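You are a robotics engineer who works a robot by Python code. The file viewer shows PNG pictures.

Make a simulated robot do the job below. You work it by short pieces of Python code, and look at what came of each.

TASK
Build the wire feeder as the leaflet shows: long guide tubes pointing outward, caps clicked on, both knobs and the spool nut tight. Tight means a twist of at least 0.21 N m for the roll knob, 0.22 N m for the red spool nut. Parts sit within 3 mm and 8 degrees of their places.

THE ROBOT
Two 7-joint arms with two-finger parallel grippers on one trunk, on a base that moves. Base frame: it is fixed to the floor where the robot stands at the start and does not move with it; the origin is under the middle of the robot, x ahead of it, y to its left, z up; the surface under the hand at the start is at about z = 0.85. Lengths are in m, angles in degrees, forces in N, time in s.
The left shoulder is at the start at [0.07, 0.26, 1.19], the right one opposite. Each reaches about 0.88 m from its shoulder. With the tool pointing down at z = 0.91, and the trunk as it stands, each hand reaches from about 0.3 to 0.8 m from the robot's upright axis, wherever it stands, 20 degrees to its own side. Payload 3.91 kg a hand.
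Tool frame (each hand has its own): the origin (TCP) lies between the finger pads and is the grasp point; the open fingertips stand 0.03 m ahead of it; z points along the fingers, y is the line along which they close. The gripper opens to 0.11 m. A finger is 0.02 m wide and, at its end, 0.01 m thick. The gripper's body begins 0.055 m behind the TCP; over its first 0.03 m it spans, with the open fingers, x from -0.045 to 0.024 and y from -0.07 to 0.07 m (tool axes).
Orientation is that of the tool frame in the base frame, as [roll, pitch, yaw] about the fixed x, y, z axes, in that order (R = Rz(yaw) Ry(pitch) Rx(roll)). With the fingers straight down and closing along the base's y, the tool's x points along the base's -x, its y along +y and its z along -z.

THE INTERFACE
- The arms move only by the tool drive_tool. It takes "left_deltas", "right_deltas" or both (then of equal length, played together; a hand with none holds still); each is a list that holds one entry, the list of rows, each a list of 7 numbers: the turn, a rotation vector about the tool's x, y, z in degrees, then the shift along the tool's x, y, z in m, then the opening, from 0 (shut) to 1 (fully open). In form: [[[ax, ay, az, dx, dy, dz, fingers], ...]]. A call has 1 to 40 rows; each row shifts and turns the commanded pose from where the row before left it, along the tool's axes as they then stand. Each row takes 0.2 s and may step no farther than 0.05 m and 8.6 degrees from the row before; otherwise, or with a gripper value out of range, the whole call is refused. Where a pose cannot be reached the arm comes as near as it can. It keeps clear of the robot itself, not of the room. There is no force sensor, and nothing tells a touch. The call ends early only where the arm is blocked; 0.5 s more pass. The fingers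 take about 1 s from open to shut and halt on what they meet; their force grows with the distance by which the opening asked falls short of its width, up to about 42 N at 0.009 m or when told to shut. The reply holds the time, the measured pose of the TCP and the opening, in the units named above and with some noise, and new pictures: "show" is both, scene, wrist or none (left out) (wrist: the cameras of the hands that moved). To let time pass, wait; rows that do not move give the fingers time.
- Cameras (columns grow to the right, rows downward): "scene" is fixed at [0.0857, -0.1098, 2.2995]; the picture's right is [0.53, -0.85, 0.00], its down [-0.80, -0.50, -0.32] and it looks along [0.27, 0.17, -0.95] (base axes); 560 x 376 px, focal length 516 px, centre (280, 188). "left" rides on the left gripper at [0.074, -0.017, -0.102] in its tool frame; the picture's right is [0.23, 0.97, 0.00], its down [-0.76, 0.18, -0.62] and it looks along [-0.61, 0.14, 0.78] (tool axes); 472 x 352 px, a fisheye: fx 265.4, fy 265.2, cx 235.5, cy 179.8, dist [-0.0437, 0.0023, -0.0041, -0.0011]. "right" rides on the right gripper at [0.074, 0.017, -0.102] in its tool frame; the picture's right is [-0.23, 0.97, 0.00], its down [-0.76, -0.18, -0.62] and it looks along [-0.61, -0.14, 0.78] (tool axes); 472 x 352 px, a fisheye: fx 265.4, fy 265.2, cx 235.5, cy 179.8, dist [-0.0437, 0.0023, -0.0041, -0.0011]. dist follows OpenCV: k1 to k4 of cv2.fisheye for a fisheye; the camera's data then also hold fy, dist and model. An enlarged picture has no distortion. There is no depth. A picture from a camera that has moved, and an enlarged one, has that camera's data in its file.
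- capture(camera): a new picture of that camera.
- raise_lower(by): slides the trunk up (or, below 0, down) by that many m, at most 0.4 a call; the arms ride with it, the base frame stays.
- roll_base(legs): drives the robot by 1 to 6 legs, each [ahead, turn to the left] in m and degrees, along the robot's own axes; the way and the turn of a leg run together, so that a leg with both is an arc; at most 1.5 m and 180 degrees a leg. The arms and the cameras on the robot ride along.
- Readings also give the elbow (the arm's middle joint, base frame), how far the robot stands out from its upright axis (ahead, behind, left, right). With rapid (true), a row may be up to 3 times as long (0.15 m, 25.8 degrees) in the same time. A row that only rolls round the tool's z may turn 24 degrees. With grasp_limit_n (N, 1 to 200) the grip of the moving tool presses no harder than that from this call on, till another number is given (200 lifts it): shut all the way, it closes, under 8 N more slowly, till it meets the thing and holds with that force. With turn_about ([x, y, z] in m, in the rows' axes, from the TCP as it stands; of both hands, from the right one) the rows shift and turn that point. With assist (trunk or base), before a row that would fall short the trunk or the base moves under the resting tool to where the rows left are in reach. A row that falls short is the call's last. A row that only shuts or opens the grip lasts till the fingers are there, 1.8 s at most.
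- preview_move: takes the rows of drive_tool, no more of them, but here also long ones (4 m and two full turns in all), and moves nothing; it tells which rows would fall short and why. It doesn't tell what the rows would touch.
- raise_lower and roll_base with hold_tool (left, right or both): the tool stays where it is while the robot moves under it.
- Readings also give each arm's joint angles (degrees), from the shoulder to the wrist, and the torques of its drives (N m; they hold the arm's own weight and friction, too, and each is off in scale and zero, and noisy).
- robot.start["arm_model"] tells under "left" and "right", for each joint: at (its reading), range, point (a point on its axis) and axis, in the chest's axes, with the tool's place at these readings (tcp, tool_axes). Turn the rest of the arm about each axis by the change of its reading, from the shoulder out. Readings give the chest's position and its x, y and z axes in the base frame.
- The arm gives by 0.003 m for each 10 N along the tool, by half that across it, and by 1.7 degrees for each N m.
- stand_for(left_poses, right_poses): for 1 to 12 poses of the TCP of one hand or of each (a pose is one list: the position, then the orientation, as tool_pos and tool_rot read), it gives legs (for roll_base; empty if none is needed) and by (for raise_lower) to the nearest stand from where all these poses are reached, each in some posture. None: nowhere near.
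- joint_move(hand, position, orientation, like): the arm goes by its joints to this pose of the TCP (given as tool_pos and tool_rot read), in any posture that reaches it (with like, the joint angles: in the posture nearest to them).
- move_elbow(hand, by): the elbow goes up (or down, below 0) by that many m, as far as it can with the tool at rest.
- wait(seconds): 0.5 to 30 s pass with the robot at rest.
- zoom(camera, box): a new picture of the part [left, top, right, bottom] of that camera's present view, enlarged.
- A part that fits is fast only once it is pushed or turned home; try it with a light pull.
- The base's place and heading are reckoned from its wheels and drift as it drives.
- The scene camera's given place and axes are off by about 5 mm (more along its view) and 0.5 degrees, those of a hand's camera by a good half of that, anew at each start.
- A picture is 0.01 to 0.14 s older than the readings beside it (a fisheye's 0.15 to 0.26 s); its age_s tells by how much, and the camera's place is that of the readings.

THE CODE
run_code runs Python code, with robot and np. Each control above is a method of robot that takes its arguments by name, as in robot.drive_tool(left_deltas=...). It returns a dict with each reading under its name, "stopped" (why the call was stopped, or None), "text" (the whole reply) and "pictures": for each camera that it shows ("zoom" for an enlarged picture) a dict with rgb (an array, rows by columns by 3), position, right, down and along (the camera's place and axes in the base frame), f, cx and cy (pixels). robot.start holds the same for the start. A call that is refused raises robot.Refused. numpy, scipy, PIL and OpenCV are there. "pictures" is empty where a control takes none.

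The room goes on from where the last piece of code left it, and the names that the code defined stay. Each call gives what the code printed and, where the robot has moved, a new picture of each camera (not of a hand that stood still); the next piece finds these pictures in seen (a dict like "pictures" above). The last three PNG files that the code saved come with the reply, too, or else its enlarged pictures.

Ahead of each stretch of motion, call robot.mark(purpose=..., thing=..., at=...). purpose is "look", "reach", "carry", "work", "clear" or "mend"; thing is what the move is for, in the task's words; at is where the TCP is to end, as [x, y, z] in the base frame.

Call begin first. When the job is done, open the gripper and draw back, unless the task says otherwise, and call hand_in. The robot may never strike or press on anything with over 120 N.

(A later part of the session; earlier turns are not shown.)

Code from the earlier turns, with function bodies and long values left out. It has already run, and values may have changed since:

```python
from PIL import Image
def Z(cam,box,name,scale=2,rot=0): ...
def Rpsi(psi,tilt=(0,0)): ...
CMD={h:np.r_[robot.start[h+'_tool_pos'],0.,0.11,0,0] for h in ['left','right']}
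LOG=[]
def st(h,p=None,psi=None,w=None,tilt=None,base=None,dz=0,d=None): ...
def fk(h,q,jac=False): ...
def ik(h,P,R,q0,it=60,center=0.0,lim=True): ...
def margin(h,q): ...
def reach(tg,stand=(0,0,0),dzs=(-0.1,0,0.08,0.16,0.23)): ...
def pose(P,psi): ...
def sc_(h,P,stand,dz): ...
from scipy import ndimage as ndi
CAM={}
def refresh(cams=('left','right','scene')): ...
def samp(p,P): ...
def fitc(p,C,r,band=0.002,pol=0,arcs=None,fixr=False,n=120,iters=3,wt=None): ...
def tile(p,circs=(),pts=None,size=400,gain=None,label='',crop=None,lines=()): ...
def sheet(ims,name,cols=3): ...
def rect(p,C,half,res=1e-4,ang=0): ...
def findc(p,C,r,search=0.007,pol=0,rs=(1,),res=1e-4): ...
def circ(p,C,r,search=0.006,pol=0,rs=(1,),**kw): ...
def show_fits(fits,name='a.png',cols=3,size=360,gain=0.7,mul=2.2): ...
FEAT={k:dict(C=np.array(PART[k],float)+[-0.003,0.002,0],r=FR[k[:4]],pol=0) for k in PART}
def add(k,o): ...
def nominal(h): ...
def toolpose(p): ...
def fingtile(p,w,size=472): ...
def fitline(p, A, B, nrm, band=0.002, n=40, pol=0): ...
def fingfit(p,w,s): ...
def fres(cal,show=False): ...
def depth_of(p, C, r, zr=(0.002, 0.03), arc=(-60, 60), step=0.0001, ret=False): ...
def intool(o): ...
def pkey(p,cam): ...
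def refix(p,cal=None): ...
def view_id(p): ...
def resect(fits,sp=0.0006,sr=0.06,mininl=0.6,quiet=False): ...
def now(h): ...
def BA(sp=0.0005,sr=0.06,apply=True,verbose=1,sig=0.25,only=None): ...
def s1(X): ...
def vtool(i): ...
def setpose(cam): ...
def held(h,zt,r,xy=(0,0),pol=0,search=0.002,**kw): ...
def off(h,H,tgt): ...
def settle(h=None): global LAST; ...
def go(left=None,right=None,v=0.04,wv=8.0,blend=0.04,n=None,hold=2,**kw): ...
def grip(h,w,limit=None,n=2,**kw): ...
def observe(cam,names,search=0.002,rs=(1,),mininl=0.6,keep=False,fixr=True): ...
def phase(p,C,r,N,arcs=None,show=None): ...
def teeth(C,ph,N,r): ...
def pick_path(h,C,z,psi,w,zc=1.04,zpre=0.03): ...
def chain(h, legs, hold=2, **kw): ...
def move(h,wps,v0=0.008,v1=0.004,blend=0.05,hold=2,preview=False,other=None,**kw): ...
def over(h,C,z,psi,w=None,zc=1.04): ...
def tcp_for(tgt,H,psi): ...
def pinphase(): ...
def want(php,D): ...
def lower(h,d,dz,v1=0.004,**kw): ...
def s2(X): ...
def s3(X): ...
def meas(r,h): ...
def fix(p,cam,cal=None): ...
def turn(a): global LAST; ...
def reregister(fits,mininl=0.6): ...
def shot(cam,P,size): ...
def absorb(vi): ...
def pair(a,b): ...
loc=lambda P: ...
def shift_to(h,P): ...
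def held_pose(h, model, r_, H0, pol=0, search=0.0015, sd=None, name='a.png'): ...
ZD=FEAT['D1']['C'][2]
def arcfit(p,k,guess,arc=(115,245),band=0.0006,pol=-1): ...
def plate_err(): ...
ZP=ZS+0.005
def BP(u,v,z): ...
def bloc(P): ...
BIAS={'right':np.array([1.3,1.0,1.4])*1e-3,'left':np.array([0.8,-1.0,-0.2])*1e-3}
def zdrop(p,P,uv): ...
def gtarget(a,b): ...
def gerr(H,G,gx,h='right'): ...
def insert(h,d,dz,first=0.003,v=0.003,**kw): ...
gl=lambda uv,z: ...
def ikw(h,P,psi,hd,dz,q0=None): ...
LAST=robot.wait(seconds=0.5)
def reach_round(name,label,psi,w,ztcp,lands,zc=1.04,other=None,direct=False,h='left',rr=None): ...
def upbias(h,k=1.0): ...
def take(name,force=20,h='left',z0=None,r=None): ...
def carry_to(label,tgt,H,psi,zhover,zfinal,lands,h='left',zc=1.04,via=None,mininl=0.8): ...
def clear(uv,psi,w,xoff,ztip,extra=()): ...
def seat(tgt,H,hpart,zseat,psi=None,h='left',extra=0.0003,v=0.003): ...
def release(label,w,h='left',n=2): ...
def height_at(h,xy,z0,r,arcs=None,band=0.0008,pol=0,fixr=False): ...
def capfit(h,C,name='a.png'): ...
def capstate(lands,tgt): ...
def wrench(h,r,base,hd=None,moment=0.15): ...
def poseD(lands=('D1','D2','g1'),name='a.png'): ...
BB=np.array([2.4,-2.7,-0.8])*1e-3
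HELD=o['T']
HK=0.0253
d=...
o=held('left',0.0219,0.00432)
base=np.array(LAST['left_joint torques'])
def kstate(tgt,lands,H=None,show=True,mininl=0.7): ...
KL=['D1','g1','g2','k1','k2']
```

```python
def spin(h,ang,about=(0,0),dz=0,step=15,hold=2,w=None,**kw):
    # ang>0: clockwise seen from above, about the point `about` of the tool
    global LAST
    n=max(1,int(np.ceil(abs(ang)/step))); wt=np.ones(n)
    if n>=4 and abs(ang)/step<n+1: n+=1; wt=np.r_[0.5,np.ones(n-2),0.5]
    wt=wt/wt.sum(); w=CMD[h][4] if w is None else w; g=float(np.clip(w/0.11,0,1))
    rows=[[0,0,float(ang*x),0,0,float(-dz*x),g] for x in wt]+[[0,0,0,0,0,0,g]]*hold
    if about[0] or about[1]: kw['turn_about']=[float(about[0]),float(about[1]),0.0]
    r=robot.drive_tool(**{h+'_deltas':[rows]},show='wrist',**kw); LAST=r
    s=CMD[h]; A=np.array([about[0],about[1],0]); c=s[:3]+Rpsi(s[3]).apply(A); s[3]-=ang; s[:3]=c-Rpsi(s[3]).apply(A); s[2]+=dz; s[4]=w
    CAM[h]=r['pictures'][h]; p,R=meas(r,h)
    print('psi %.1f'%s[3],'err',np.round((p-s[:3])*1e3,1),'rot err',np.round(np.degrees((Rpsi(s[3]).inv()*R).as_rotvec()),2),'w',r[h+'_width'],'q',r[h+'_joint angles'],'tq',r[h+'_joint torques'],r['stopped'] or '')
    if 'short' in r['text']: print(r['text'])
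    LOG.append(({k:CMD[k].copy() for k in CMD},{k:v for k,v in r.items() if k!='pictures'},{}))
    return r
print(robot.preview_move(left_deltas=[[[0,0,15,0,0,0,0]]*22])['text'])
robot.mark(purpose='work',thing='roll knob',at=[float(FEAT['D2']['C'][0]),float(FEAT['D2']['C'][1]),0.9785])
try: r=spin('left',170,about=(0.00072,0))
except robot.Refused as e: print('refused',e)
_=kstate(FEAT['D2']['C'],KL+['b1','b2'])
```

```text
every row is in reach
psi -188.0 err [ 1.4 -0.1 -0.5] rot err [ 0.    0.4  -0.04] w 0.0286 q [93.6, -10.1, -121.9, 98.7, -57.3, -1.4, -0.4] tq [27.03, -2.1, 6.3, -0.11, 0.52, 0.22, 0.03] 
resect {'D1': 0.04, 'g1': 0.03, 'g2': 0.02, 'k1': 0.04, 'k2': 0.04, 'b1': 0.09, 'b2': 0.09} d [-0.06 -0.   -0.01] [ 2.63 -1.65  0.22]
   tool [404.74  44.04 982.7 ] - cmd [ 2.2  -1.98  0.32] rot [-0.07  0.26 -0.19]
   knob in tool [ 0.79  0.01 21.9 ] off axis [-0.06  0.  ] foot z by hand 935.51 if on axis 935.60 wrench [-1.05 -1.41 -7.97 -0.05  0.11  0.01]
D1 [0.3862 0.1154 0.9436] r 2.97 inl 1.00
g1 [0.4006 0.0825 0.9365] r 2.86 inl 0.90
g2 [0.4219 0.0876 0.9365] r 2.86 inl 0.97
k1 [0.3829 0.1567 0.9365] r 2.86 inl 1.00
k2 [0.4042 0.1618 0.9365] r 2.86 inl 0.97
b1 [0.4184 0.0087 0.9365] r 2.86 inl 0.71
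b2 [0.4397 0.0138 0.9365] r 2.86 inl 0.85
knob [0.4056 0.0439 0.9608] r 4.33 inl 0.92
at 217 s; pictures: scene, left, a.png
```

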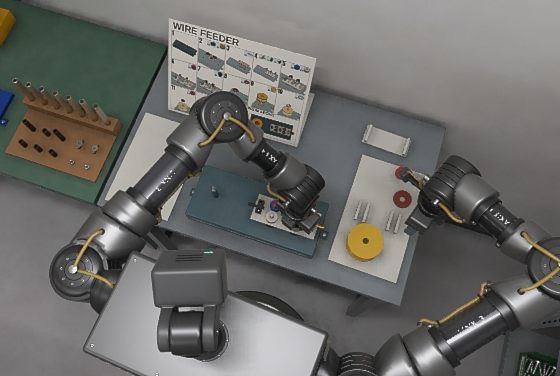

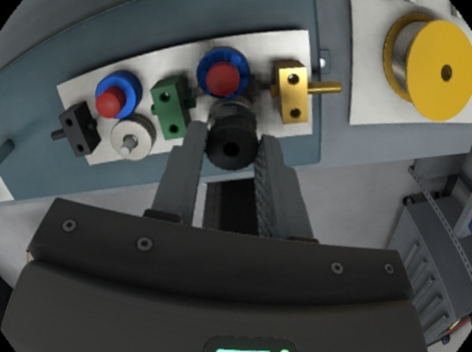

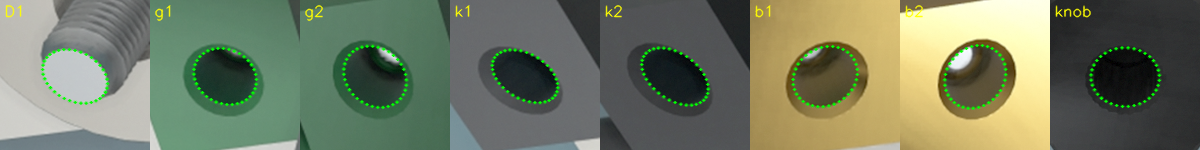

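```python
for k,o in observe('left',['b1','b2'],0.001).items(): FEAT[k]['C']=o['C'].copy()
KL2=KL+['b1','b2']
try: r=spin('left',162,about=(0.00075,0),dz=-0.0004)
except robot.Refused as e:
    print('refused',e); r=spin('left',162,about=(0.00075,0))
_=kstate(FEAT['D2']['C'],KL2)
```

```text
psi -350.0 err [ 0.1  0.3 -1. ] rot err [-0.1  -0.1  -0.24] w 0.0286 q [95.5, -11.2, -124.3, 98.9, -54.2, 0.2, -161.2] tq [29.46, -1.28, 6.29, -1.78, 0.24, 0.01, -0.05] 
resect {'D1': 0.03, 'g1': 0.02, 'k1': 0.02, 'k2': 0.03} d [-0.02  0.01 -0.02] [ 0.75 -2.17  0.58]
   tool [406.49  44.06 982.01] - cmd [ 2.47 -1.98  0.03] rot [-0.08 -0.08 -0.33]
   knob in tool [ 0.74  0.03 21.9 ] off axis [0.11 0.12] foot z by hand 934.80 if on axis 935.04 wrench [ 1.32 -0.86 -4.59 -0.03  0.32 -0.07]
D1 [0.3877 0.1156 0.9436] r 2.97 inl 1.00
g1 [0.4021 0.0827 0.9365] r 2.86 inl 0.90
g2 [0.424  0.0825 0.9365] r 2.86 inl 0.30
k1 [0.3845 0.1566 0.9365] r 2.86 inl 1.00
k2 [0.4058 0.1618 0.9365] r 2.86 inl 1.00
b1 [0.4194 0.009  0.9365] r 2.86 inl 0.41
b2 [0.4409 0.0138 0.9365] r 2.86 inl 0.52
knob [0.4058 0.044  0.9601] r 4.32 inl 0.99
at 220 s; pictures: scene, left, a.png
```

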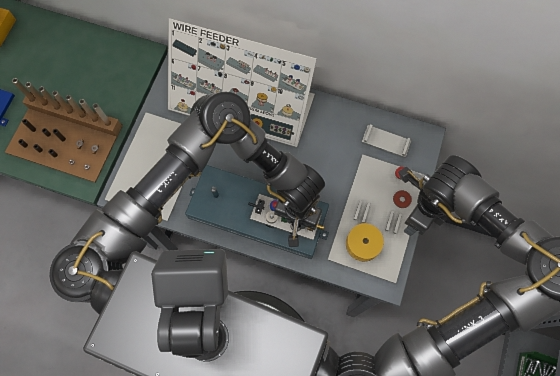

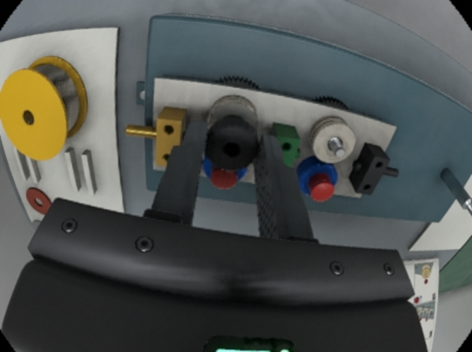

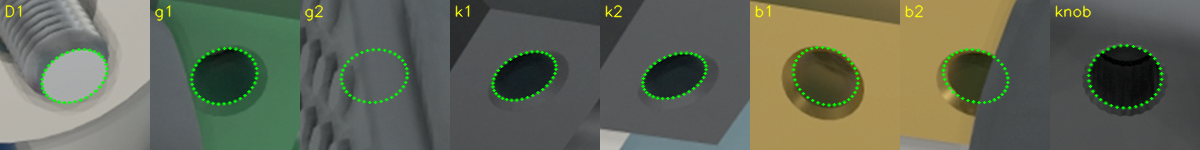

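```python
def rewind(h,ang,w=0.04,d=(0,0,0),force=None):
    global LAST
    g=w/0.11; n=int(np.ceil(ang/23))+1; wt=np.r_[0.5,np.ones(n-2),0.5]; wt/=wt.sum(); s=CMD[h]
    dl=Rpsi(s[3]).inv().apply(d)
    rows=[[0,0,0,0,0,0,g],[0,0,4.0*-1,float(dl[0]),float(dl[1]),float(dl[2]),g]]+[[0,0,float(-(ang-4)*x),0,0,0,g] for x in wt]+[[0,0,0,0,0,0,g]]
    r=robot.drive_tool(**{h+'_deltas':[rows]},show='wrist'); LAST=r; s[:3]+=d; s[3]+=ang; s[4]=w; CAM[h]=r['pictures'][h]
    print('rewound psi %.1f'%s[3],'q',r[h+'_joint angles'],'tq',r[h+'_joint torques'],r['stopped'] or '')
    if 'short' in r['text']: print(r['text'])
    return r
d=Rpsi(CMD['left'][3]).apply([0.00075,0,0]); d[2]=0.0004
r=rewind('left',330,d=d); base=np.array(r['left_joint torques'])
r=grip('left',0.0,16,n=2)
HELD=np.array([0,0,0.0219]); t,Rt,o=kstate(FEAT['D2']['C'],KL2,show=False)
```

```text
rewound psi -20.0 q [85.7, -6.3, -110.0, 96.7, -70.9, -6.4, 162.9] tq [30.17, -2.0, 7.37, -0.55, -0.07, 0.06, -0.02] 
left n 2 pos [0.4033 0.0461 0.9823] err mm [-0.   0.2 -0.1] rot err [ 0.1   0.1  -0.24] psi -20.0 w 0.0289 
   q [85.6, -6.2, -110.0, 96.6, -71.0, -6.4, 162.7] tq [29.86, -2.25, 7.31, -0.64, 0.19, 0.0, -0.01]
resect {'D1': 0.01, 'g1': 0.02, 'g2': 0.01, 'k1': 0.02, 'k2': 0.02} d [-0.01  0.01  0.01] [ 0.88 -1.33  1.09]
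   tool [405.53  43.88 982.01] - cmd [ 2.25 -2.03 -0.37] rot [-0.07  0.08 -0.2 ]
   knob in tool [-0.26  0.04 21.9 ] off axis [ 0.1  -0.01] foot z by hand 934.81 if on axis 934.96 wrench [ 0.12 -0.9  -1.41 -0.    0.01  0.01]
at 226 s; pictures: scene, left, 896_zoom.png, 897_zoom.png, 898_zoom.png
```

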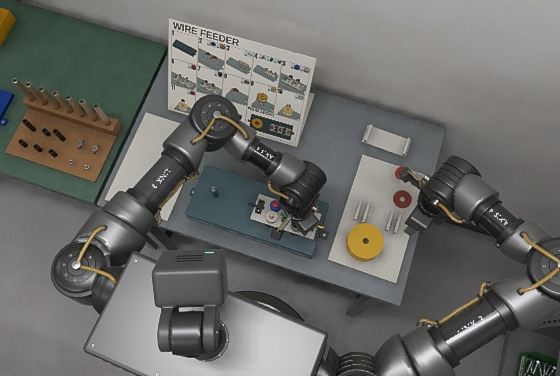

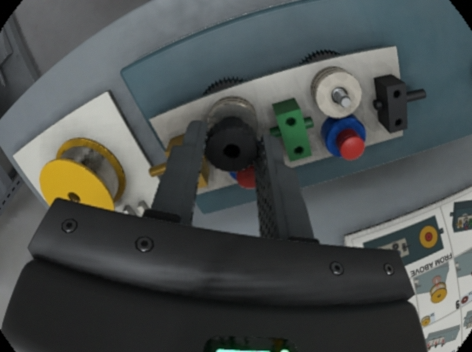

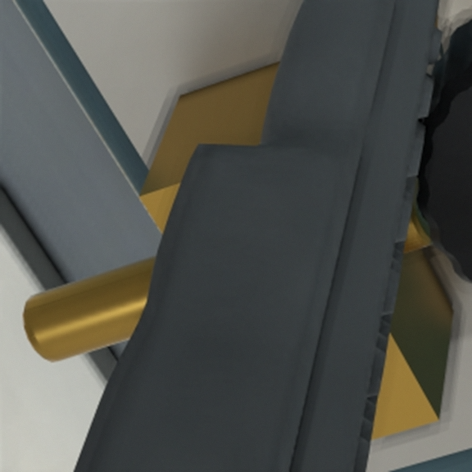

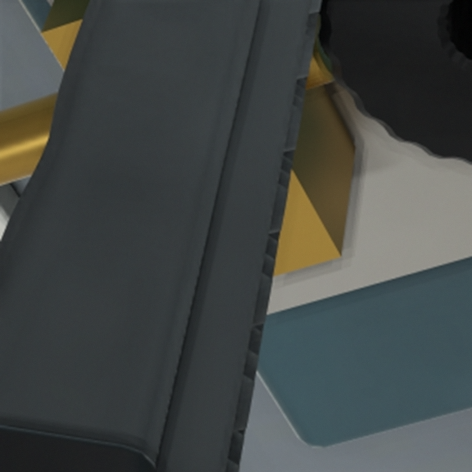

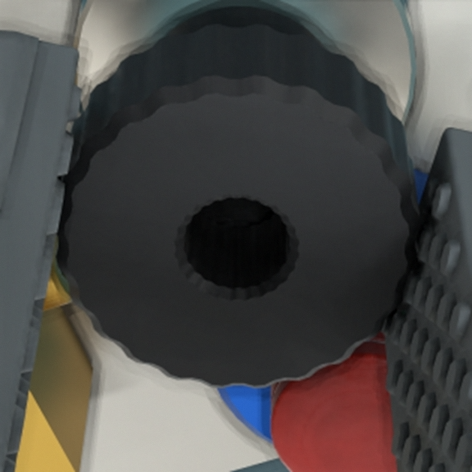

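```python
import inspect
refresh()
Image.fromarray(CAM['left']['rgb']).resize((944,704)).save('a.png')
Image.fromarray(CAM['scene']['rgb']).resize((1120,752)).save('b.png')
```

```text
at 226 s; pictures: a.png, b.png
```

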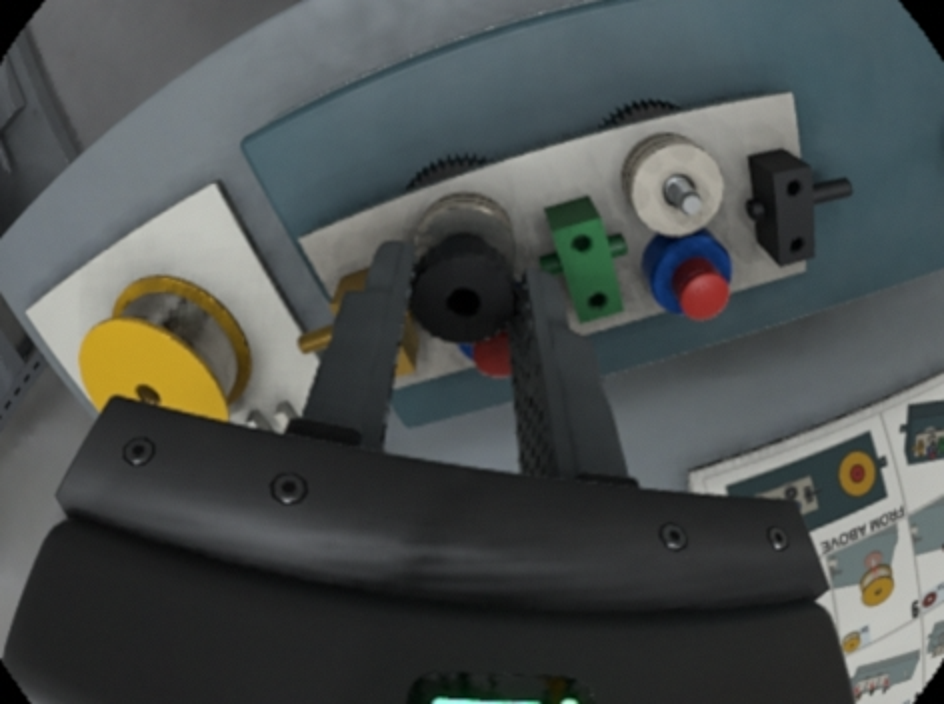

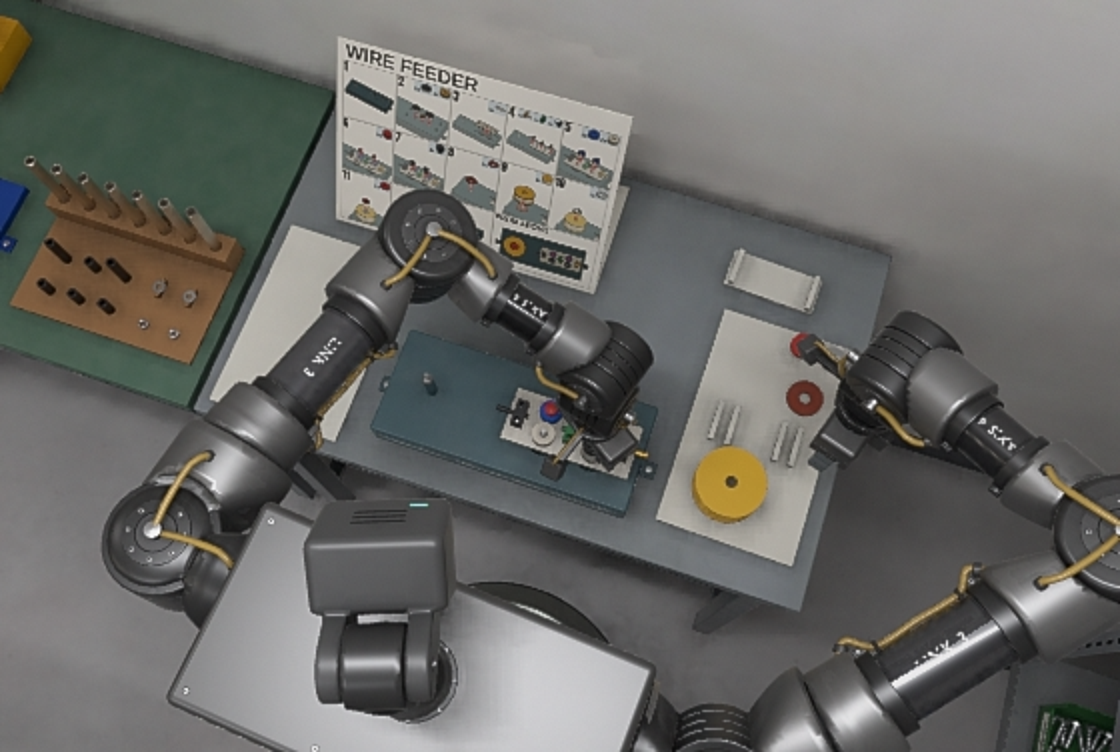

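```python
D2=FEAT['D2']['C']
robot.mark(purpose='work',thing='roll knob',at=[float(D2[0]),float(D2[1]),0.9805])
r=spin('left',330,dz=-0.0014)
r=rewind('left',330)
r=grip('left',0.0,16,n=2)
t,Rt,o=kstate(D2,KL2)
```

```text
psi -350.0 err [ 0.1 -0.2 -0.4] rot err [0.1  0.1  0.16] w 0.0289 q [95.7, -11.3, -124.8, 99.0, -53.6, 0.3, -161.5] tq [27.59, -1.45, 5.7, -1.16, 0.32, 0.09, -0.03] 
rewound psi -20.0 q [82.8, -5.5, -106.7, 95.5, -74.7, -8.5, 161.2] tq [29.18, -3.23, 7.62, 0.03, -0.18, 0.12, -0.02] 
left n 2 pos [0.4047 0.0463 0.9802] err mm [ 1.4  0.4 -0.8] rot err [-0.    0.1   0.06] psi -20.0 w 0.0286 
   q [82.8, -5.5, -106.7, 95.4, -74.7, -8.4, 160.8] tq [30.07, -2.73, 7.75, 0.46, 0.06, 0.06, 0.04]
resect {'D1': 0.0, 'g1': 0.01, 'g2': 0.01, 'k1': 0.01, 'k2': 0.01} d [ 0.    0.01 -0.03] [ 0.15 -2.26  1.31]
   tool [406.25  43.62 980.14] - cmd [ 2.97 -2.29 -0.84] rot [-0.08  0.22 -0.01]
   knob in tool [-0.03  0.14 21.9 ] off axis [ 0.58 -0.07] foot z by hand 932.95 if on axis 933.89 wrench [-1.02 -0.47  0.96  0.02 -0.17  0.05]
D1 [0.388  0.1155 0.9436] r 2.97 inl 1.00
g1 [0.4023 0.0828 0.9365] r 2.86 inl 0.91
g2 [0.4234 0.0879 0.9365] r 2.86 inl 1.00
k1 [0.3848 0.1563 0.9365] r 2.86 inl 1.00
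k2 [0.406  0.1614 0.9365] r 2.86 inl 1.00
b1 [0.4184 0.0054 0.9365] r 2.86 inl 0.37
b2 [0.4437 0.0134 0.9365] r 2.86 inl 0.34
knob [0.4063 0.0438 0.9582] r 4.35 inl 1.00
at 237 s; pictures: scene, a.png
```

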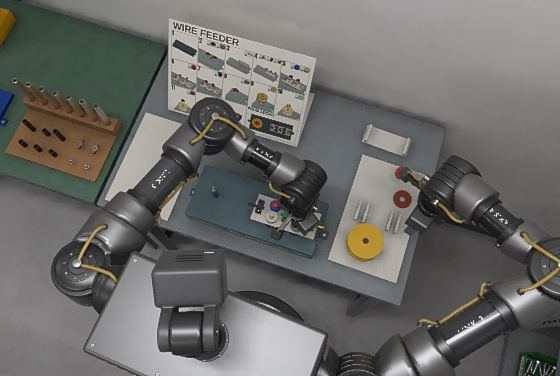

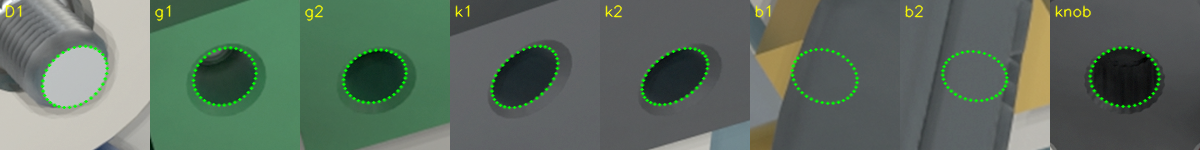

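```python
r=spin('left',330,dz=-0.0012)
T=[robot.wait(seconds=0.5)['left_joint torques'][6] for _ in range(1)]
print(T)
o=held('left',HELD[2],0.00432,xy=HELD[:2]); print(np.round(o['T']*1e3,2),o['inl'])
Image.fromarray(CAM['left']['rgb']).resize((944,704)).save('a.png')
```

```text
psi -350.0 err [ 1.3  0.3 -0.8] rot err [0.1  0.   0.26] w 0.0286 q [95.2, -11.3, -124.9, 98.6, -53.7, 0.0, -161.9] tq [26.61, -2.25, 6.0, -0.72, 0.66, 0.32, -0.02] 
[0.02]
[-0.2   0.16 21.89] 1.0
at 243 s; pictures: scene, left, a.png
```

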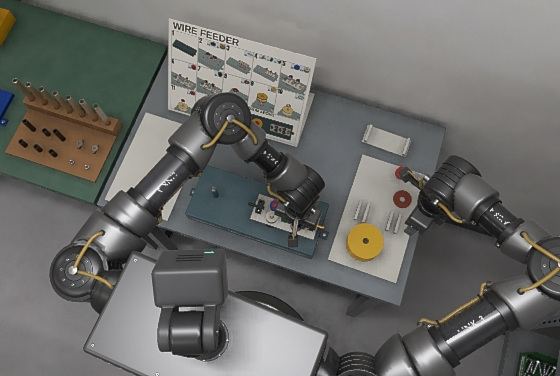

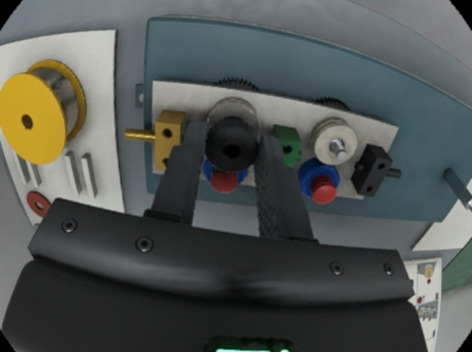

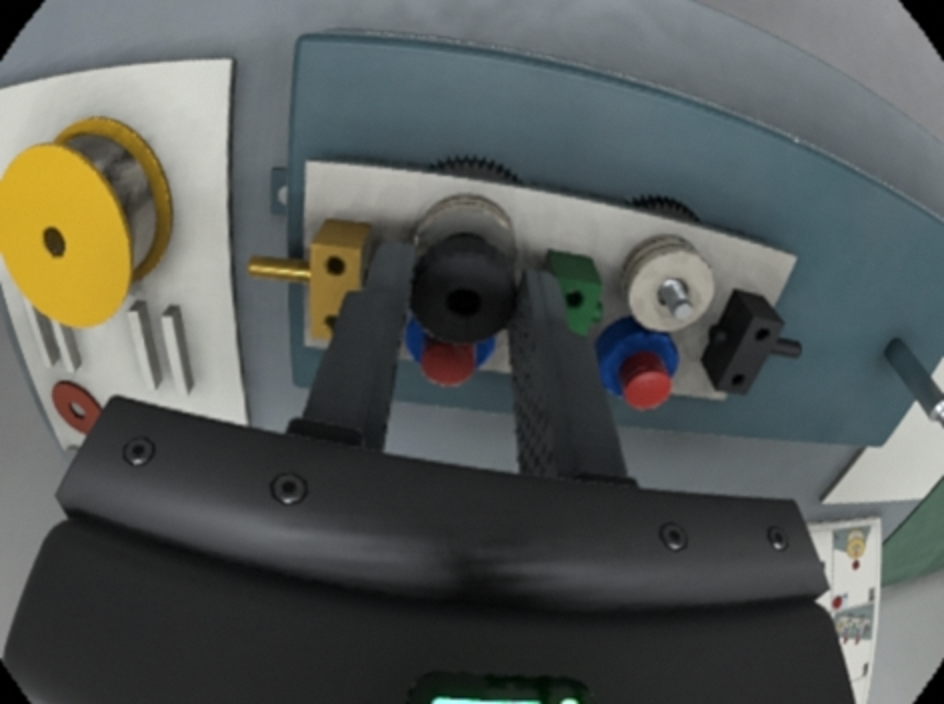

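```python
t,Rt,o=kstate(D2,KL2,show=False)
r=rewind('left',330)
r=grip('left',0.0,16,n=2)
t,Rt,o=kstate(D2,KL)
```

```text
resect {'D1': 0.01, 'g1': 0.04, 'k1': 0.03, 'k2': 0.01} d [ 0.01  0.01 -0.08] [ 1.18 -3.1  -1.11]
   tool [406.13  43.93 979.05] - cmd [ 2.85 -1.98 -0.74] rot [0.   0.03 0.42]
   knob in tool [-0.3   0.73 20.78] off axis [0.62 0.83] foot z by hand 932.97 if on axis 934.35 wrench [-0.77 -1.7  -9.72 -0.08  0.21  0.01]
rewound psi -20.0 q [83.3, -5.5, -107.5, 95.8, -73.7, -8.2, 161.4] tq [29.25, -2.95, 7.32, -0.22, 0.01, 0.02, -0.01] 
left n 2 pos [0.4034 0.0452 0.9779] err mm [ 0.1 -0.7 -1.9] rot err [0.1  0.1  0.16] psi -20.0 w 0.0289 
   q [83.2, -5.6, -107.6, 95.7, -73.7, -8.2, 161.0] tq [30.52, -3.06, 7.26, -0.08, -0.13, -0.11, 0.04]
resect {'D1': 0.0, 'g1': 0.03, 'g2': 0.01, 'k1': 0.02, 'k2': 0.02} d [ 0.03 -0.   -0.07] [ 1.58 -1.92  0.15]
   tool [405.71  43.89 977.68] - cmd [ 2.43 -2.02 -2.1 ] rot [0.04 0.19 0.18]
   knob in tool [-1.53  0.31 21.89] off axis [ 1.5  -0.21] foot z by hand 930.48 if on axis 932.87 wrench [-0.25 -0.3   0.29  0.1  -0.2   0.05]
D1 [0.387  0.1156 0.9436] r 2.97 inl 1.00
g1 [0.4014 0.0826 0.9365] r 2.86 inl 0.92
g2 [0.4227 0.0878 0.9365] r 2.86 inl 1.00
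k1 [0.3837 0.1567 0.9365] r 2.86 inl 1.00
k2 [0.405  0.1618 0.9365] r 2.86 inl 1.00
knob [0.4072 0.0437 0.9558] r 4.41 inl 1.00
at 249 s; pictures: scene, left, a.png
```

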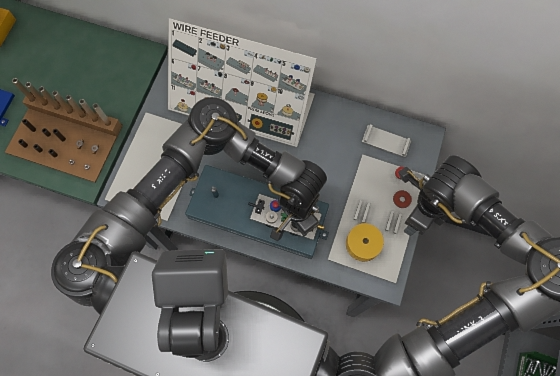

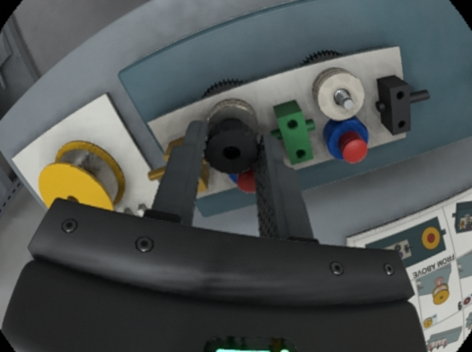

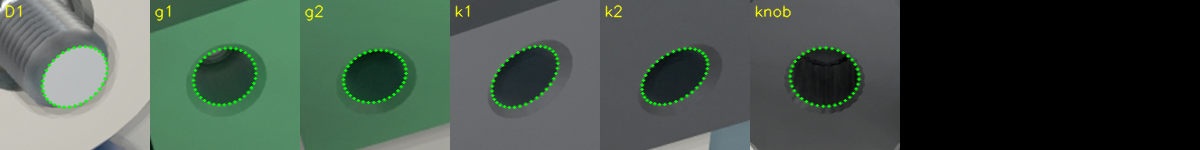

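```python
HELD=np.array([0,0,0.0195])
r=spin('left',330,dz=-0.0009)
print(wrench('left',LAST,base))
if abs(r['left_joint torques'][6])<0.12:
    r=rewind('left',330,d=np.array([0,0,0.001]))
    r=grip('left',0.0,16,n=2)
    HELD=np.array([0,0,0.0205])
    t,Rt,o=kstate(D2,KL)
```

```text
psi -350.0 err [ 1.5 -0.3 -1.9] rot err [0.1  0.2  0.36] w 0.0289 q [95.0, -11.6, -125.4, 98.3, -53.2, 0.1, -162.0] tq [35.33, -0.33, 8.57, -1.63, -0.07, -0.15, 0.03] 
[ 2.07  0.32  9.88 -0.13  0.2   0.06]
rewound psi -20.0 q [83.4, -5.6, -107.7, 96.0, -73.7, -8.3, 161.6] tq [29.35, -2.08, 7.14, -0.1, -0.22, -0.03, 0.02] 
left n 2 pos [0.404  0.0469 0.9786] err mm [ 0.7  1.  -1.3] rot err [-0.1   0.2  -0.04] psi -20.0 w 0.0292 
   q [83.4, -5.7, -107.7, 95.9, -73.8, -8.2, 161.5] tq [31.75, -2.68, 8.27, -0.5, 0.02, -0.08, 0.0]
resect {'D1': 0.02, 'g1': 0.02, 'g2': 0.02, 'k1': 0.03, 'k2': 0.02} d [ 0.04  0.01 -0.06] [-0.2  -2.55  1.11]
   tool [405.2   43.99 978.79] - cmd [ 1.92 -1.92 -1.09] rot [-0.14  0.12 -0.03]
   knob in tool [ 0.28 -0.12 20.5 ] off axis [-0.8   0.15] foot z by hand 932.99 if on axis 931.70 wrench [ 0.27 -0.61  3.5   0.05 -0.06  0.02]
D1 [0.3884 0.1158 0.9436] r 2.97 inl 1.00
g1 [0.4027 0.0831 0.9365] r 2.86 inl 0.92
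g2 [0.4239 0.0882 0.9365] r 2.86 inl 1.00
k1 [0.3851 0.1566 0.9365] r 2.86 inl 1.00
k2 [0.4063 0.1617 0.9365] r 2.86 inl 1.00
knob [0.4049 0.044  0.9583] r 4.28 inl 1.00
at 261 s; pictures: scene, a.png
```

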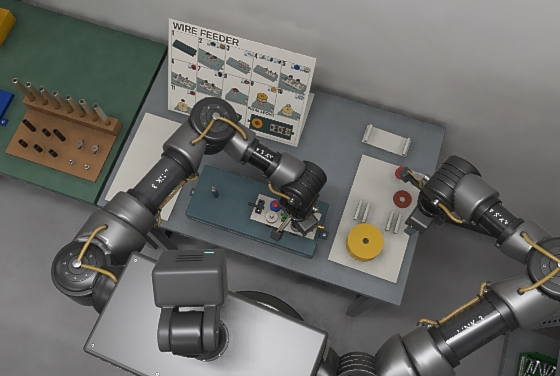

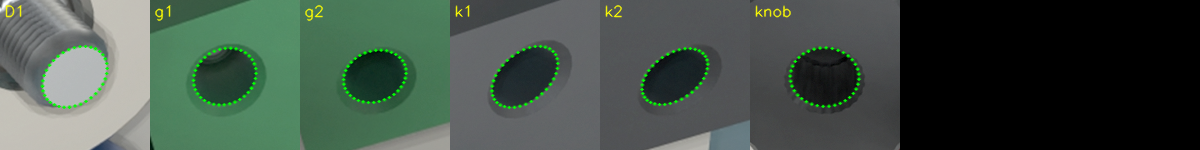

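```python
HELD=np.array([0,0,0.0218])
def j7(h,n=6):
    # torques at rest: zero-motion readings
    v=[]
    for i in range(n):
        c=robot.capture(camera=h)
        if h+'_joint torques' in c: v.append(c[h+'_joint torques'][6])
    return v
print(j7('left',3))
for a in [90,45,45,45,45]:
    r=spin('left',a,dz=-a/360*0.00125)
    if abs(r['left_joint torques'][6])>0.11: break
print(j7('left',3))
Image.fromarray(CAM['left']['rgb']).resize((944,704)).save('a.png')
```

```text
[]
psi -110.0 err [ 0.3  0.4 -0.8] rot err [-0.1   0.1   0.06] w 0.0292 q [90.8, -8.6, -117.9, 97.9, -62.2, -3.1, 75.6] tq [29.82, -2.79, 7.99, 0.08, 0.59, 0.24, 0.05] 
psi -155.0 err [-0.5 -1.9 -1.5] rot err [-0.   -0.    0.16] w 0.0289 q [92.8, -10.0, -121.7, 98.2, -57.6, -1.6, 31.8] tq [30.62, -1.13, 7.08, -0.39, -0.05, 0.16, 0.02] 
psi -200.0 err [-0.4  0.1 -0.7] rot err [-0.3   0.   -0.24] w 0.0294 q [93.1, -9.6, -120.8, 98.5, -58.4, -1.3, -12.9] tq [28.74, -1.71, 6.87, -1.17, 0.35, 0.07, -0.12] 
[]
at 265 s; pictures: scene, left, a.png
```

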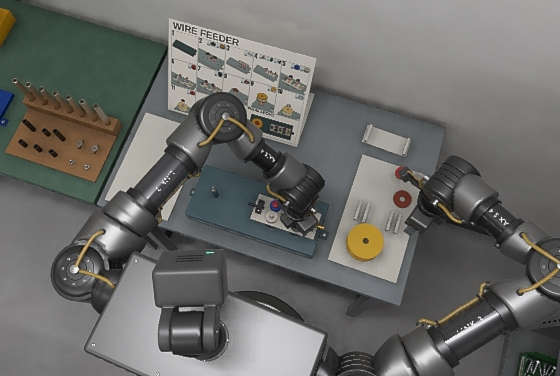

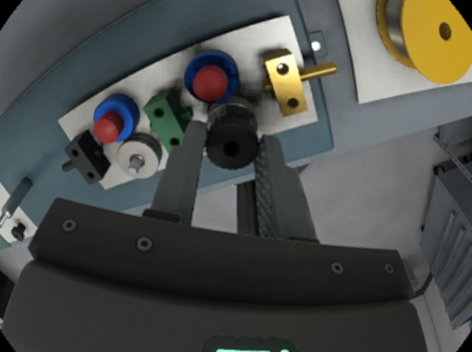

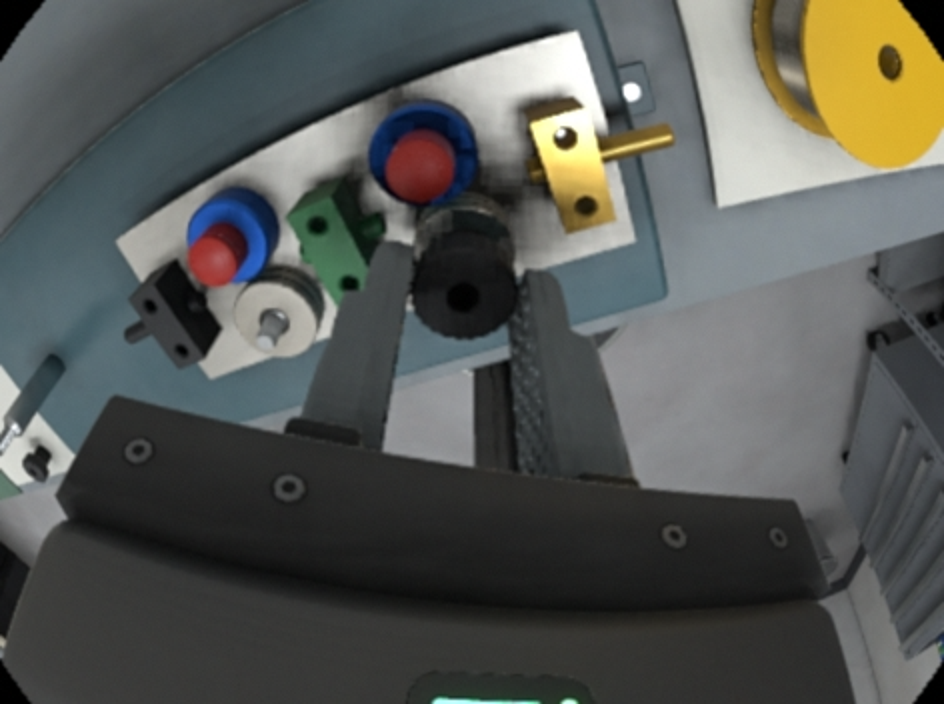

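```python
def tq7(h,n=4):
    global LAST
    v=[];e=[]
    for i in range(n):
        r=robot.wait(seconds=0.5); LAST=r; v.append(r[h+'_joint torques'][6]); p,R=meas(r,h); e.append(np.degrees((Rpsi(CMD[h][3]).inv()*R).as_rotvec())[2])
    print('j7',v,'mean %.3f'%np.mean(v),'twist err %.2f'%np.mean(e)); return np.mean(v)
tq7('left')
refresh(['left'])
pk0=Z('left',[195,105,271,181],'a.png',scale=2)
ks0=pk0['rgb'].copy()
# free j7 readings from the log
v=[l[1]['left_joint torques'][6] for l in LOG if 'left_joint torques' in l[1]]
print(np.mean(v[:60]),np.std(v[:60]),len(v))
```

```text
j7 [0.01, -0.03, -0.08, -0.05] mean -0.038 twist err -0.14
0.010166666666666668 0.015437148556503417 101
at 268 s; pictures: scene, a.png
```

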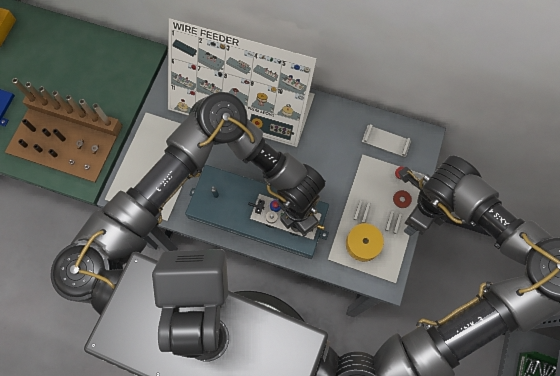

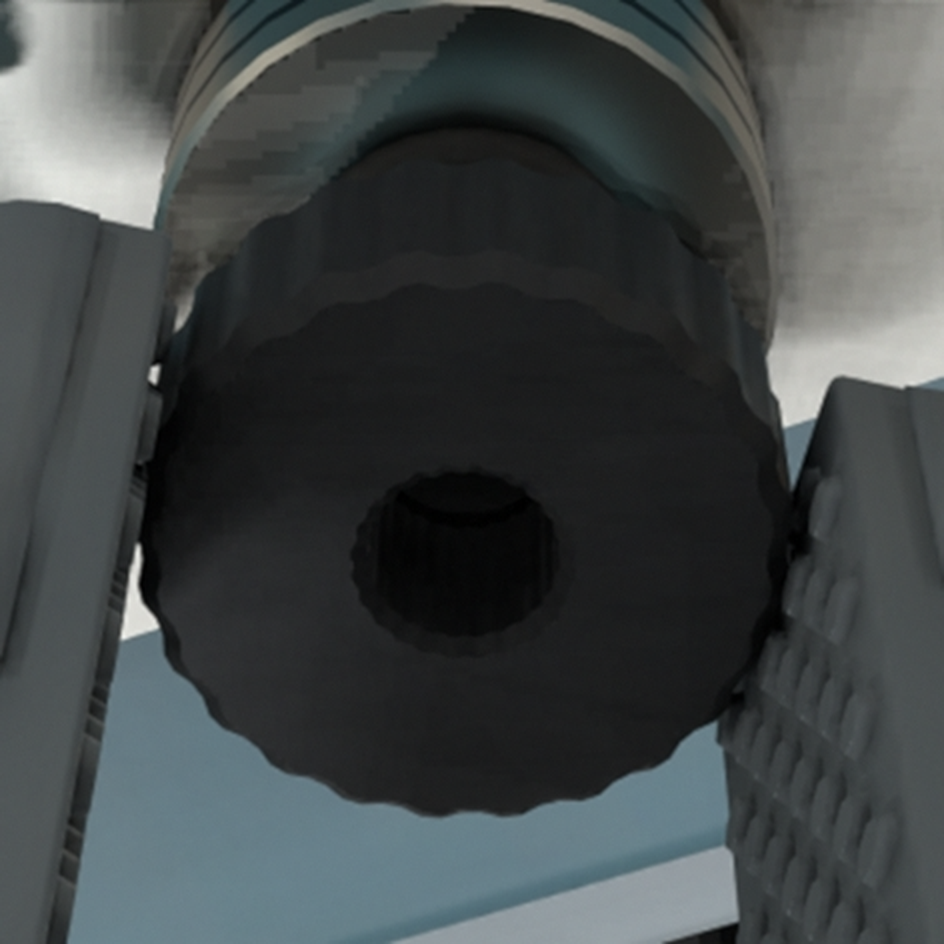

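```python
def flutes(h,H,r=0.0147,zoff=0.0,arc=(120,240),ret=False):
    # angle of the knob's flutes in the tool frame, from its far rim
    t,Rt=now(h); o=held(h,H[2],0.00432,xy=H[:2]); C=o['C']; p=shot(h,C,0.019)
    cam=np.array(p['position'])-C; a0=np.degrees(np.arctan2(cam[1],cam[0]))
    a=np.arange(arc[0],arc[1],0.5); d=np.c_[np.cos(np.radians(a+a0)),np.sin(np.radians(a+a0)),0*a]; tt=np.arange(0.012,0.0175,2.5e-5)
    I=np.nan_to_num(samp(p,C+d[:,None,:]*tt[None,:,None])); G=np.linalg.norm(ndi.gaussian_filter1d(I,3,axis=1,order=1),axis=2); rr=tt[G.argmax(1)]
    rr=rr-np.polyval(np.polyfit(a,rr,3),a); rr=np.clip(rr,-4e-4,4e-4)
    best=max(range(14,34),key=lambda n:abs((rr*np.exp(1j*n*np.radians(a))).sum()))
    z=(rr*np.exp(1j*24*np.radians(a-180))).mean()
    return best,round(np.degrees(np.angle(z))/24,2),round(abs(z)*1e3,3),np.round(o['T']*1e3,2)
print(flutes('left',HELD,arc=(135,225)))
r=spin('left',20,dz=-0.00005)
print(flutes('left',HELD,arc=(135,225)))
tq7('left',2)
refresh(['left']); print(flutes('left',HELD,arc=(135,225)))
pk0=Z('left',[195,105,271,181],'a.png',scale=2)
```

```text
(24, np.float64(-4.89), np.float64(0.101), array([ 1.39, -0.04, 21.8 ]))
psi -220.0 err [ 0.8 -0.7 -0.5] rot err [ 0.1  -0.1  -0.04] w 0.0285 q [92.6, -9.8, -120.7, 97.9, -58.9, -1.5, -33.4] tq [25.72, -1.58, 6.04, 0.23, 0.09, 0.43, 0.0] 
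(24, np.float64(0.28), np.float64(0.106), array([ 0.42, -0.01, 21.8 ]))
j7 [-0.05, -0.04] mean -0.045 twist err -0.04
(24, np.float64(0.39), np.float64(0.105), array([ 0.45, -0.03, 21.8 ]))
at 270 s; pictures: scene, left, a.png
```

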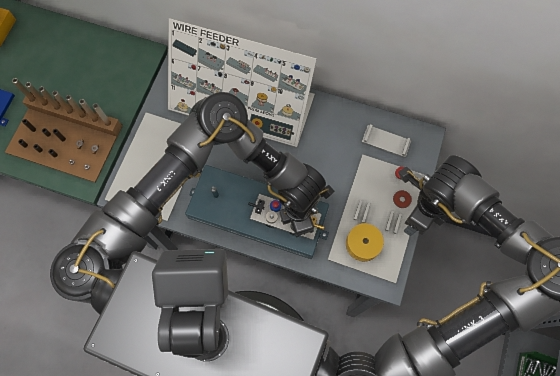

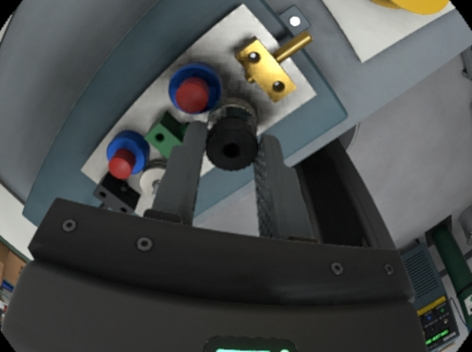

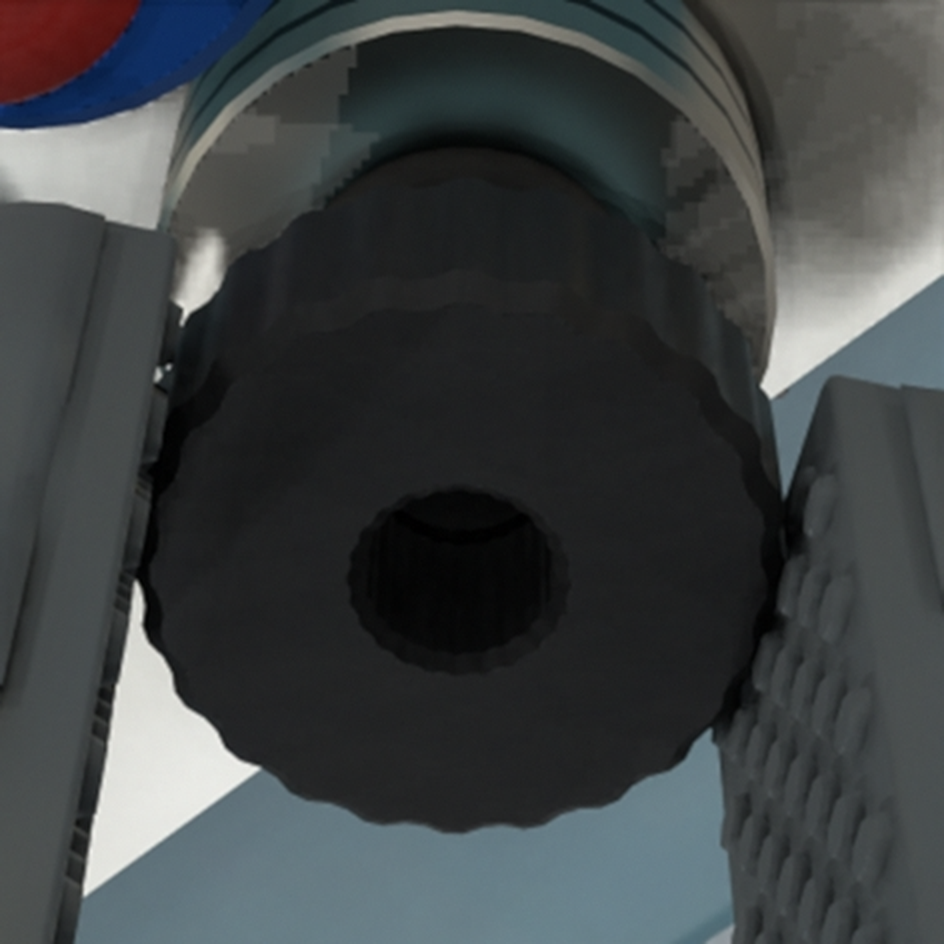

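```python
r=spin('left',6,hold=0,grasp_limit_n=28)
print(r['text'][:600])
tq7('left',2)
refresh(['left']); print(flutes('left',HELD,arc=(135,225)))
pk0=Z('left',[195,105,271,181],'a.png',scale=2)
```

```text
psi -226.0 err [ 0.7  0.6 -0.1] rot err [-0.   -0.1  -0.14] w 0.0284 q [93.0, -9.8, -121.4, 98.2, -57.9, -1.2, -39.1] tq [28.47, -2.0, 6.06, -0.98, 0.12, 0.06, -0.11] 
clock: 271.0
left_tool_pos: [0.4054, 0.0429, 0.9791]
left_tool_rot: [180.0, 0.1, -46.1]
left_width: 0.0284
left_joint angles: [93.0, -9.8, -121.4, 98.2, -57.9, -1.2, -39.1]
left_joint torques: [28.47, -2.0, 6.06, -0.98, 0.12, 0.06, -0.11]
left_elbow: [0.4027, 0.2429, 1.367]
right_tool_pos: [0.5293, -0.2145, 1.1311]
right_tool_rot: [-180.0, 0.0, 85.6]
right_width: 0.0663
right_joint angles: [112.8, 40.6, -119.8, 113.5, -70.0, 10.1, -95.7]
right_joint torques: [20.63, -2.64, 6.17, -1.73, -0.03, -0.01, -0.04]
right_elbow: [0.4349, -0.4194, 1.4708]
left joints allow a turn about the tool's z of: [
j7 [-0.06, 0.03] mean -0.015 twist err -0.04
(24, np.float64(5.88), np.float64(0.106), array([ 1.17, -0.04, 21.8 ]))
at 272 s; pictures: scene, left, a.png
```

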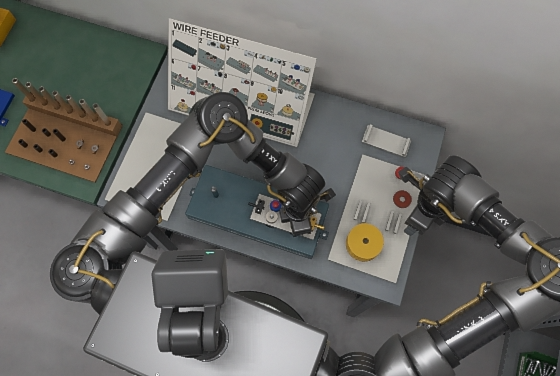

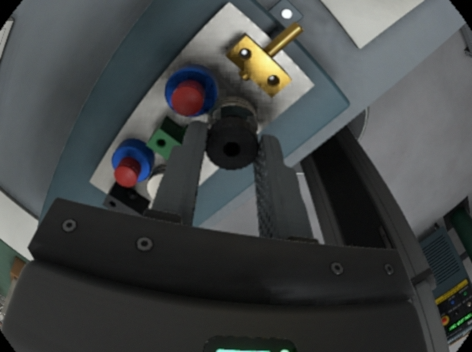

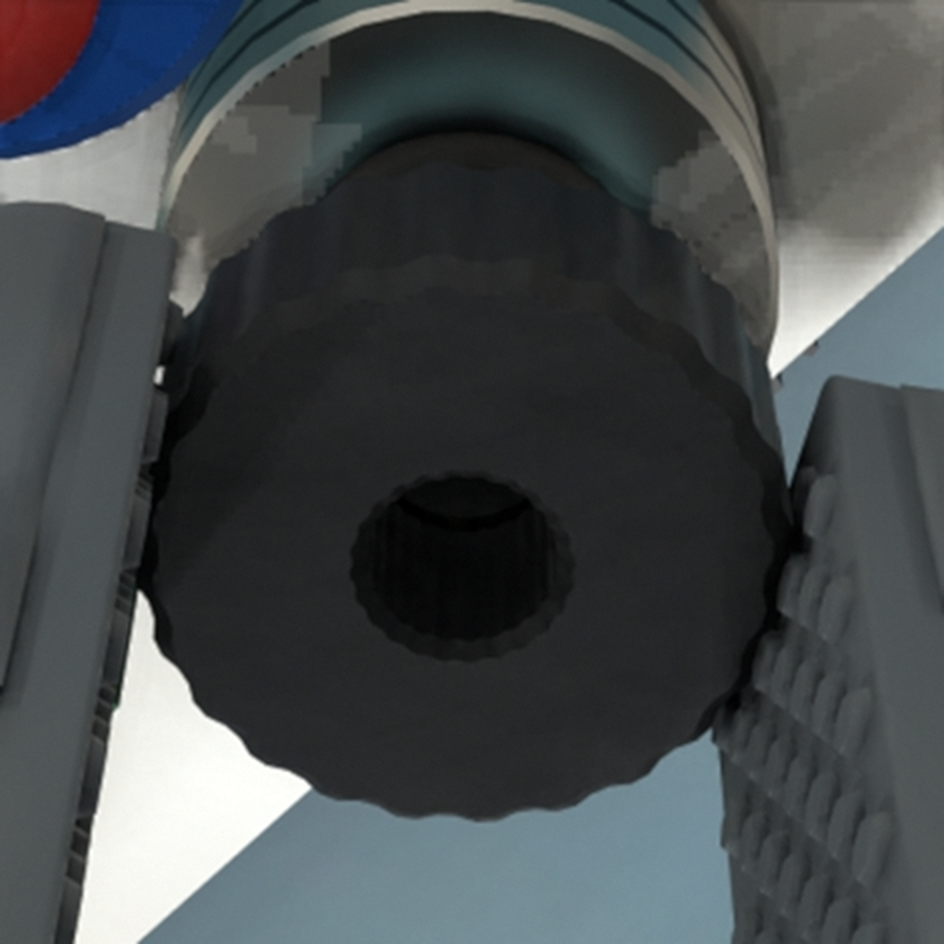

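```python
print(LAST['left_width'])
print(LAST['text'])
for l in LOG[-14:]:
    d=l[1]; print(d['clock'],d['left_width'],d['left_joint torques'][6],d['left_tool_rot'],l[0]['left'][3])
```

```text
0.0284
clock: 272.0
left_tool_pos: [0.4054, 0.0429, 0.9791]
left_tool_rot: [180.0, 0.1, -46.2]
left_width: 0.0284
left_joint angles: [93.0, -9.9, -121.4, 98.2, -57.9, -1.2, -39.2]
left_joint torques: [27.52, -1.27, 6.17, -0.9, 0.24, -0.06, 0.03]
left_elbow: [0.403, 0.2415, 1.3711]
right_tool_pos: [0.5293, -0.2145, 1.1311]
right_tool_rot: [-180.0, 0.0, 85.6]
right_width: 0.0663
right_joint angles: [112.8, 40.6, -119.8, 113.5, -70.0, 10.1, -95.7]
right_joint torques: [20.42, -2.34, 6.82, -1.87, -0.21, 0.04, -0.04]
right_elbow: [0.4349, -0.4194, 1.4708]
trunk travel left (down, up): [-0.877, 0.063]
robot x, y, heading: [0.0014, -0.0019, 9.8]
stands out: [0.545, 0.284, 0.326, 0.564]
chest position: [0.0007, -0.0003, 1.3666]
chest axes: [[0.9855, 0.1697, 0.0], [-0.1697, 0.9855, 0.0001], [0.0, -0.0001, 1.0]]
217.3 0.0286 0.03 [180.0, -0.4, -8.2] -188.0
220.3 0.0286 -0.05 [179.9, 0.1, -170.0] -350.0
226.3 0.0289 -0.01 [-179.9, -0.1, 160.0] -20.0
231.4 0.0289 -0.03 [-179.9, -0.1, -170.4] -350.0
237.0 0.0286 0.04 [180.0, -0.1, 159.7] -20.0
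242.2 0.0286 -0.02 [-179.9, 0.0, -170.5] -350.0
248.6 0.0289 0.04 [-179.9, -0.1, 159.6] -20.0
254.2 0.0289 0.03 [-179.9, -0.2, -170.6] -350.0
261.3 0.0292 0.0 [179.9, -0.2, 159.8] -20.0
263.2 0.0292 0.05 [179.9, -0.1, 69.7] -110.0
264.3 0.0289 0.02 [180.0, 0.0, 24.6] -155.0
265.5 0.0294 -0.12 [179.7, 0.0, -20.0] -200.0
269.2 0.0285 0.0 [-179.9, 0.1, -40.2] -220.0
271.0 0.0284 -0.11 [180.0, 0.1, -46.1] -226.0
at 272 s; pictures: none, as the robot has not moved
```

```python
r=grip('left',0.0,200,n=2)
print(flutes('left',HELD,arc=(135,225)))
r=spin('left',6,hold=0)
print(flutes('left',HELD,arc=(135,225)))
tq7('left',2)
refresh(['left']); print(flutes('left',HELD,arc=(135,225)))
pk0=Z('left',[195,105,271,181],'a.png',scale=2)
```

```text
left n 2 pos [0.404  0.0465 0.9791] err mm [ 0.7  0.6 -0.1] rot err [-0.   -0.1  -0.04] psi -226.0 w 0.0283 
   q [93.0, -9.9, -121.4, 98.2, -57.9, -1.2, -39.2] tq [27.74, -1.7, 6.06, -0.88, 0.15, -0.09, 0.04]
(24, np.float64(5.87), np.float64(0.107), array([ 1.17, -0.04, 21.8 ]))
psi -232.0 err [ 0.7  0.6 -0.2] rot err [-0.   -0.1  -0.64] w 0.0283 q [93.4, -10.2, -122.0, 98.3, -57.3, -1.0, -44.1] tq [27.37, -2.35, 6.14, 0.01, 0.44, 0.18, -0.29] 
(24, np.float64(5.89), np.float64(0.102), array([ 1.17, -0.03, 21.8 ]))
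j7 [-0.18, -0.19] mean -0.185 twist err -0.54
(24, np.float64(6.28), np.float64(0.106), array([ 1.22, -0.05, 21.8 ]))
at 274 s; pictures: scene, left, a.png
```

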